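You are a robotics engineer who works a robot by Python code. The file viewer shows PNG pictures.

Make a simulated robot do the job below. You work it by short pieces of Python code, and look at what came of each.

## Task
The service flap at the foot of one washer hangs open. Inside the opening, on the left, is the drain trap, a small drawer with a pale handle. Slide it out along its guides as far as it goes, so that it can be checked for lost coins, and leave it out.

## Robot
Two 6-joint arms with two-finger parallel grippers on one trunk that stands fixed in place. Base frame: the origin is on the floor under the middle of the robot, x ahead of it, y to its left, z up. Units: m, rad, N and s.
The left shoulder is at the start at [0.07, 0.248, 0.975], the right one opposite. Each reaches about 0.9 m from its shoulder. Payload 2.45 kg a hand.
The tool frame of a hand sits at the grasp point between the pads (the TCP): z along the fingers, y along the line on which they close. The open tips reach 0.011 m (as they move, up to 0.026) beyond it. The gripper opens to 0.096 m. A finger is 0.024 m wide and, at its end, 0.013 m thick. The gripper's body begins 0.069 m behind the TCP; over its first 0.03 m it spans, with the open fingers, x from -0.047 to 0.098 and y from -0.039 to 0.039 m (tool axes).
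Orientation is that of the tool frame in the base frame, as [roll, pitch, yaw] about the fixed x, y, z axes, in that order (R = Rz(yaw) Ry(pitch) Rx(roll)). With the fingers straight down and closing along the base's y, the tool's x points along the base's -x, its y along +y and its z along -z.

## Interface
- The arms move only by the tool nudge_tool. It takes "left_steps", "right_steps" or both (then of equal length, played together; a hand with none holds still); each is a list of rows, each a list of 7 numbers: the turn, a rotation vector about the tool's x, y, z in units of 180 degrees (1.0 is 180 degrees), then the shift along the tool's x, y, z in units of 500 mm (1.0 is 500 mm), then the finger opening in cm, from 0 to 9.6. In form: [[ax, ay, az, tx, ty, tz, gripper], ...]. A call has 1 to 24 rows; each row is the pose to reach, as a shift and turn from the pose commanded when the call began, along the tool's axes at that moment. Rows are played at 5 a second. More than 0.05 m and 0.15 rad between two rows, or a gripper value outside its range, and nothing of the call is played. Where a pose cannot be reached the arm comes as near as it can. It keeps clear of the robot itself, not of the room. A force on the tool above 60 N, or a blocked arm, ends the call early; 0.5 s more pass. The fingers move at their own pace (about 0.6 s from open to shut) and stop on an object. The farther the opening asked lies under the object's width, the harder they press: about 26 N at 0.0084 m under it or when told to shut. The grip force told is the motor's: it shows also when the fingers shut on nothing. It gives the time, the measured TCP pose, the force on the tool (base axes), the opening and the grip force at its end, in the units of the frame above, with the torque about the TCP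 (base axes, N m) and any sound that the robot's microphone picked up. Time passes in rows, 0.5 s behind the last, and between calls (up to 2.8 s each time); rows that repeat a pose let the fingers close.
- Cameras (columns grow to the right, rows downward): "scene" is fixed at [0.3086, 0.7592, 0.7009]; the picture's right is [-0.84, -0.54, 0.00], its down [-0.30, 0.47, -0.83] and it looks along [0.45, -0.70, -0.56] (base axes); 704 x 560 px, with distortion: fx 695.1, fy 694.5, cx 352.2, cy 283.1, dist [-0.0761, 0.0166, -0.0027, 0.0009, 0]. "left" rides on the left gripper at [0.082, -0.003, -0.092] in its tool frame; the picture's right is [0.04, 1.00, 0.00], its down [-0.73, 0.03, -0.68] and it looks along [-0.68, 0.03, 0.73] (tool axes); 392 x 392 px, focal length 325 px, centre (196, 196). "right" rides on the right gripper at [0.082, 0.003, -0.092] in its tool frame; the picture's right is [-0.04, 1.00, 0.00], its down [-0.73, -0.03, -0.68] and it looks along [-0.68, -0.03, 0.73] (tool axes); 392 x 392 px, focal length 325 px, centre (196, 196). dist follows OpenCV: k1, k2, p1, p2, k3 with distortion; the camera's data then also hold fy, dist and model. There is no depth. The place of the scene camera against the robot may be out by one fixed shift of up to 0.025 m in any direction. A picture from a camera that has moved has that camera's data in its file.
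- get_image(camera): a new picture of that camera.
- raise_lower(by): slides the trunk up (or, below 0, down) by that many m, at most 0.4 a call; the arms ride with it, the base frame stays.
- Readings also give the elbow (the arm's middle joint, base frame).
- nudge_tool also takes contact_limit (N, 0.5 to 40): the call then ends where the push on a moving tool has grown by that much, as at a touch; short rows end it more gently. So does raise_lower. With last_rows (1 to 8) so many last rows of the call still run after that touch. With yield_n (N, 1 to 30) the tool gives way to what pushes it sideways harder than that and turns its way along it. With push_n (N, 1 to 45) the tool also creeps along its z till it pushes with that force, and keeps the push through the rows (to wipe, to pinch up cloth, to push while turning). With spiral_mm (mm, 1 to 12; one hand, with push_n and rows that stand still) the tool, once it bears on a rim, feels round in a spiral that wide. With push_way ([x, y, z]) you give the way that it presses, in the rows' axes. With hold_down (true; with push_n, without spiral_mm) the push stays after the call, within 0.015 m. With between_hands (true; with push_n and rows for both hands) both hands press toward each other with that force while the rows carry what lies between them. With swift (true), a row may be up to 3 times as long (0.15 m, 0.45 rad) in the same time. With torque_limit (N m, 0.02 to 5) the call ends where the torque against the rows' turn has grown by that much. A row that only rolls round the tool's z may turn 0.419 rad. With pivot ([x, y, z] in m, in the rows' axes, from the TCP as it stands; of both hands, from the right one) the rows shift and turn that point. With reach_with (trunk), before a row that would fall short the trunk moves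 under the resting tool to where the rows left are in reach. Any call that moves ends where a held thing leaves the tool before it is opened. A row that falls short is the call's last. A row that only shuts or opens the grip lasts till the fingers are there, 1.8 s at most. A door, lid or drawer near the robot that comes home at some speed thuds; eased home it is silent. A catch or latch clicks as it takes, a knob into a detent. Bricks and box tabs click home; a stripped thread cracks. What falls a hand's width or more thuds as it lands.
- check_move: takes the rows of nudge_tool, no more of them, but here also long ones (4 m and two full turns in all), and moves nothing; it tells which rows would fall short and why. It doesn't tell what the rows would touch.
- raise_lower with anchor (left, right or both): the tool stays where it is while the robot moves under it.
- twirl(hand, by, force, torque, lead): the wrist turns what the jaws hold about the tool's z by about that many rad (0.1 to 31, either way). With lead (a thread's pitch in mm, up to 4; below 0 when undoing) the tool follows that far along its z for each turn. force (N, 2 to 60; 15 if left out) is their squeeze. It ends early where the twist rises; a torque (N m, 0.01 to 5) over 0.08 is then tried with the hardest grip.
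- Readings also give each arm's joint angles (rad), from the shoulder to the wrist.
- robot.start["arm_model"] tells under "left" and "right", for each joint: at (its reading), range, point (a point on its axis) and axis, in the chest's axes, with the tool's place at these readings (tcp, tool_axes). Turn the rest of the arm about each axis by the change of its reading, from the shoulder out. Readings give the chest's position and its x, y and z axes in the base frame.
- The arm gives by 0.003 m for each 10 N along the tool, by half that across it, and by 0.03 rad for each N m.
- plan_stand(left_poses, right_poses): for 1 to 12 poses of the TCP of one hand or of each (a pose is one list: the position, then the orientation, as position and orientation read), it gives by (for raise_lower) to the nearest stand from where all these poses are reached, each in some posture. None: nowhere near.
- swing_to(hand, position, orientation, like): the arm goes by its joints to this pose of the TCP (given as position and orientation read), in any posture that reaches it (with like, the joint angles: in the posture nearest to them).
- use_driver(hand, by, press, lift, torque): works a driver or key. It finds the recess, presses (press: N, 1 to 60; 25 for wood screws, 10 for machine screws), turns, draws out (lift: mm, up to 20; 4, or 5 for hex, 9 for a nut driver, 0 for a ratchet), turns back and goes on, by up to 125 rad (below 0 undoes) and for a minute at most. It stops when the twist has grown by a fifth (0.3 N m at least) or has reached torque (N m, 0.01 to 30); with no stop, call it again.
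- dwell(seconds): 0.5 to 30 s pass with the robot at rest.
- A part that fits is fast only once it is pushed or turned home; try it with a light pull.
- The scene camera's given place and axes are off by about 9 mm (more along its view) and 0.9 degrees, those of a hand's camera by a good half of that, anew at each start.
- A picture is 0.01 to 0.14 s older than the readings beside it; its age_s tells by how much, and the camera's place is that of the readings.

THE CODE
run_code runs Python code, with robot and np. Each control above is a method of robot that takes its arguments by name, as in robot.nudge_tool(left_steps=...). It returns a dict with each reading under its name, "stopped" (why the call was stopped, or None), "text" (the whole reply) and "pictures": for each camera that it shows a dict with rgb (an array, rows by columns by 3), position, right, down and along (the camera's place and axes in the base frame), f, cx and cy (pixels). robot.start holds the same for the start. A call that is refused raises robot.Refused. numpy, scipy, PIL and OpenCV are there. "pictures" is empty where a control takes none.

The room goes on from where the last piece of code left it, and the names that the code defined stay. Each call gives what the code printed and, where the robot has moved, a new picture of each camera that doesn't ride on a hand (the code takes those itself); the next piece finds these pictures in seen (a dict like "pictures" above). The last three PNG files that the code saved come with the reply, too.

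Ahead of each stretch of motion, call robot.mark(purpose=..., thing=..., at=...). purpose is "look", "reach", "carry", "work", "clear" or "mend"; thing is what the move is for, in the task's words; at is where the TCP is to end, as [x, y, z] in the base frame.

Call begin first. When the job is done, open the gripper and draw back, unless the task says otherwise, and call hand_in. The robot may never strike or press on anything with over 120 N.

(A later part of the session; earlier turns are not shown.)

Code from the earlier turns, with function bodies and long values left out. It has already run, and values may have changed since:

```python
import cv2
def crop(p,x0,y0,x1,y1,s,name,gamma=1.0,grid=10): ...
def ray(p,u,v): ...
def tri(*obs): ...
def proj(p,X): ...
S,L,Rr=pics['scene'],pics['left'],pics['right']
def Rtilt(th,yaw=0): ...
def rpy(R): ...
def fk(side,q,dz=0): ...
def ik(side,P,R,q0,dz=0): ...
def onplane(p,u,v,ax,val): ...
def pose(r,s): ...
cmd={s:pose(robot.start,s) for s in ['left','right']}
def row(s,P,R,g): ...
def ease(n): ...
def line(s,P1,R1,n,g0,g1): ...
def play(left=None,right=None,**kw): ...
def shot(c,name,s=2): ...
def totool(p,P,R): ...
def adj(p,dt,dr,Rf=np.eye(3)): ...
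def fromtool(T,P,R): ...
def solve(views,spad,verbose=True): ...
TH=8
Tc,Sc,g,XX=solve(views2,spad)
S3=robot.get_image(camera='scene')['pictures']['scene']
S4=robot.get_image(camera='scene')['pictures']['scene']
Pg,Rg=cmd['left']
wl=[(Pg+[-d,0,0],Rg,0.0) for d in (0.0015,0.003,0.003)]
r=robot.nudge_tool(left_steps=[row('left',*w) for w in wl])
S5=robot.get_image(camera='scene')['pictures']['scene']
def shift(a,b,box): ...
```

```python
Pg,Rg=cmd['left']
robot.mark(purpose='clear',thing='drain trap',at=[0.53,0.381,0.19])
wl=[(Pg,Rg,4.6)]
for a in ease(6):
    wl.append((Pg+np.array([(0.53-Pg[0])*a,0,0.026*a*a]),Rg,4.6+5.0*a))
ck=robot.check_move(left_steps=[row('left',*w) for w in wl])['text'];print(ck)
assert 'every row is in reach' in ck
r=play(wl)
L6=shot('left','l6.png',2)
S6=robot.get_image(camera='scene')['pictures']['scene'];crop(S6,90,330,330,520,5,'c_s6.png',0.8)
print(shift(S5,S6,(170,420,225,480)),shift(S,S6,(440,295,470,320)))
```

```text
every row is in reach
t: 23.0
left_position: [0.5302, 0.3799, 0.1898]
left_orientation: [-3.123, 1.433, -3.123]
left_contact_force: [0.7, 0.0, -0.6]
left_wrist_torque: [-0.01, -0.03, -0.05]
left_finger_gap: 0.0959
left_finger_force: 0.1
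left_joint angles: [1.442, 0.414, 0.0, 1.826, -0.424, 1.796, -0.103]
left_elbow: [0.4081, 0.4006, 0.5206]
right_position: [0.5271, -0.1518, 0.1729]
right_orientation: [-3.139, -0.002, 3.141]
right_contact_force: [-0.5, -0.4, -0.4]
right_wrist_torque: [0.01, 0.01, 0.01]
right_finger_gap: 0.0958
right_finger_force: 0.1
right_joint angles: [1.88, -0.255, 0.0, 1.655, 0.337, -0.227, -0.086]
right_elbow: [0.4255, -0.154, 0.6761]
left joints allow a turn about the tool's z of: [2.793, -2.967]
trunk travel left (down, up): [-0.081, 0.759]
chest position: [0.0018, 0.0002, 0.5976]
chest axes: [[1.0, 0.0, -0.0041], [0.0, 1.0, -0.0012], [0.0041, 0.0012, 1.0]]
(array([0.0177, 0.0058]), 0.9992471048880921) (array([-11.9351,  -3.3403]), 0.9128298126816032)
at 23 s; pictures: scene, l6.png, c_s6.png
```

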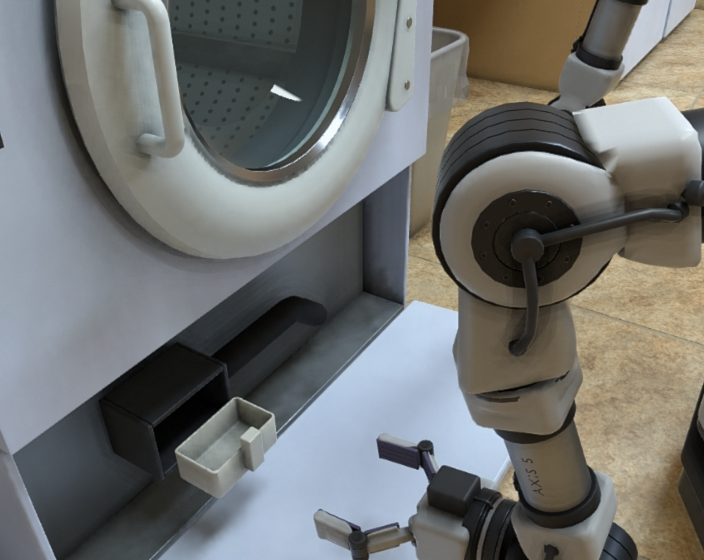

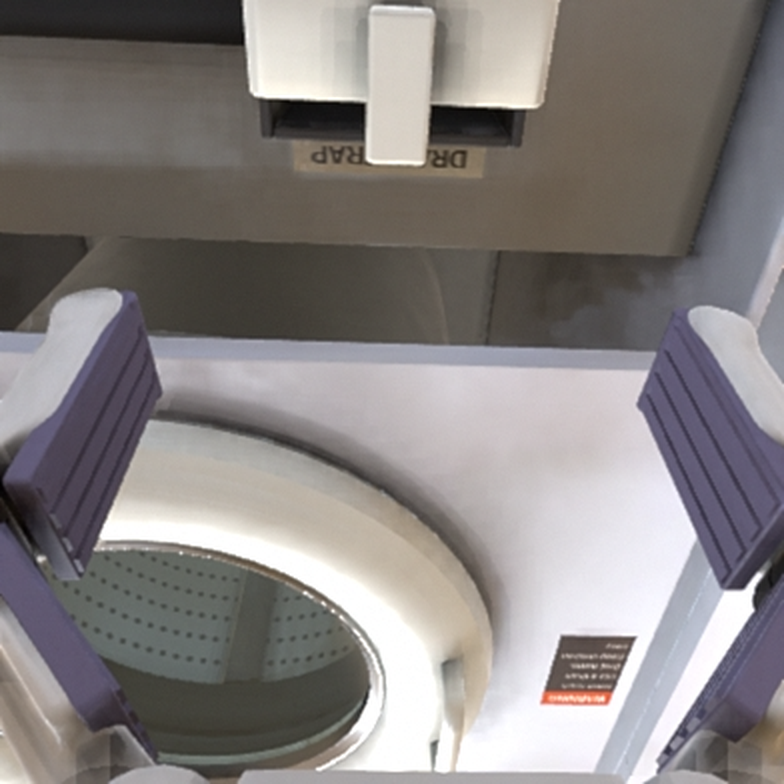

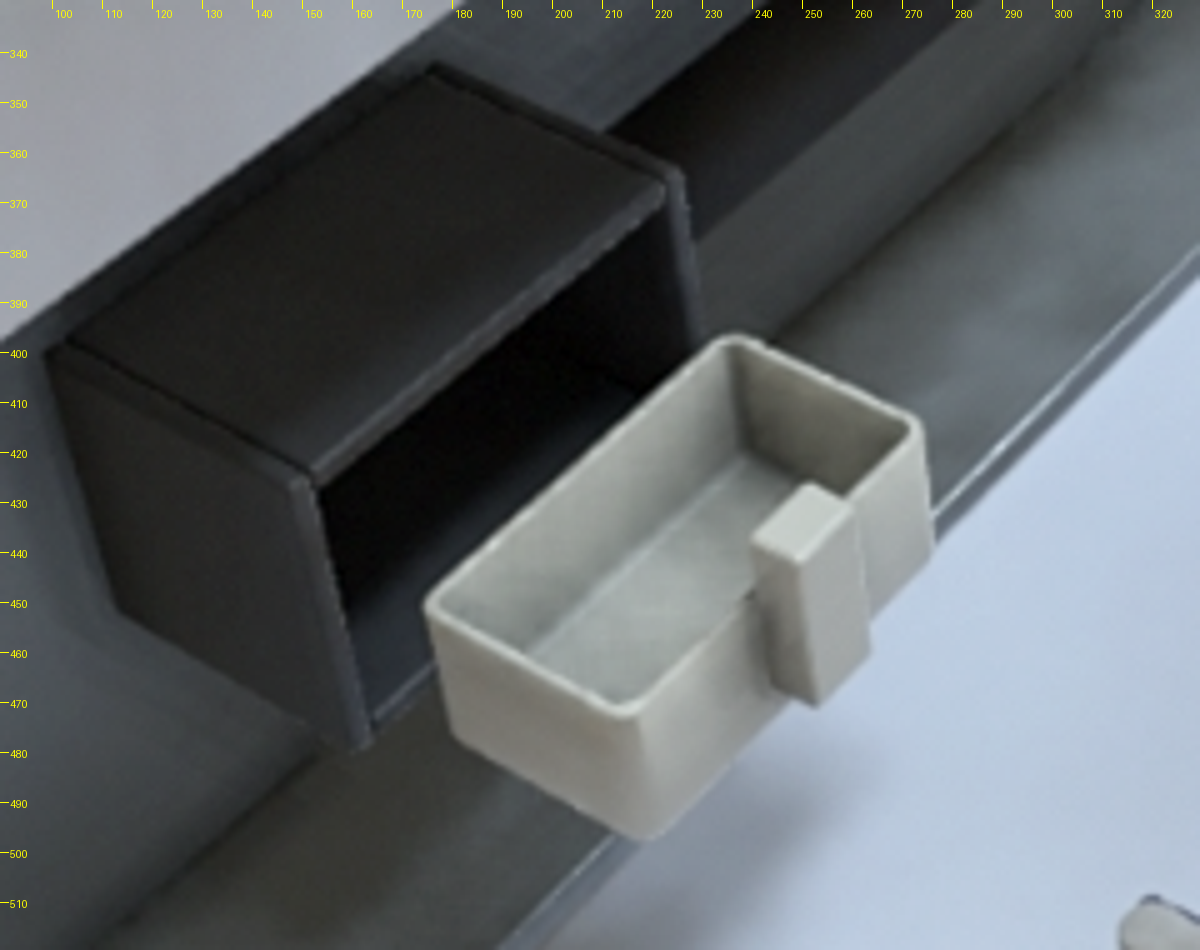

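Request:
hand_in()

```text
Handed in.
```

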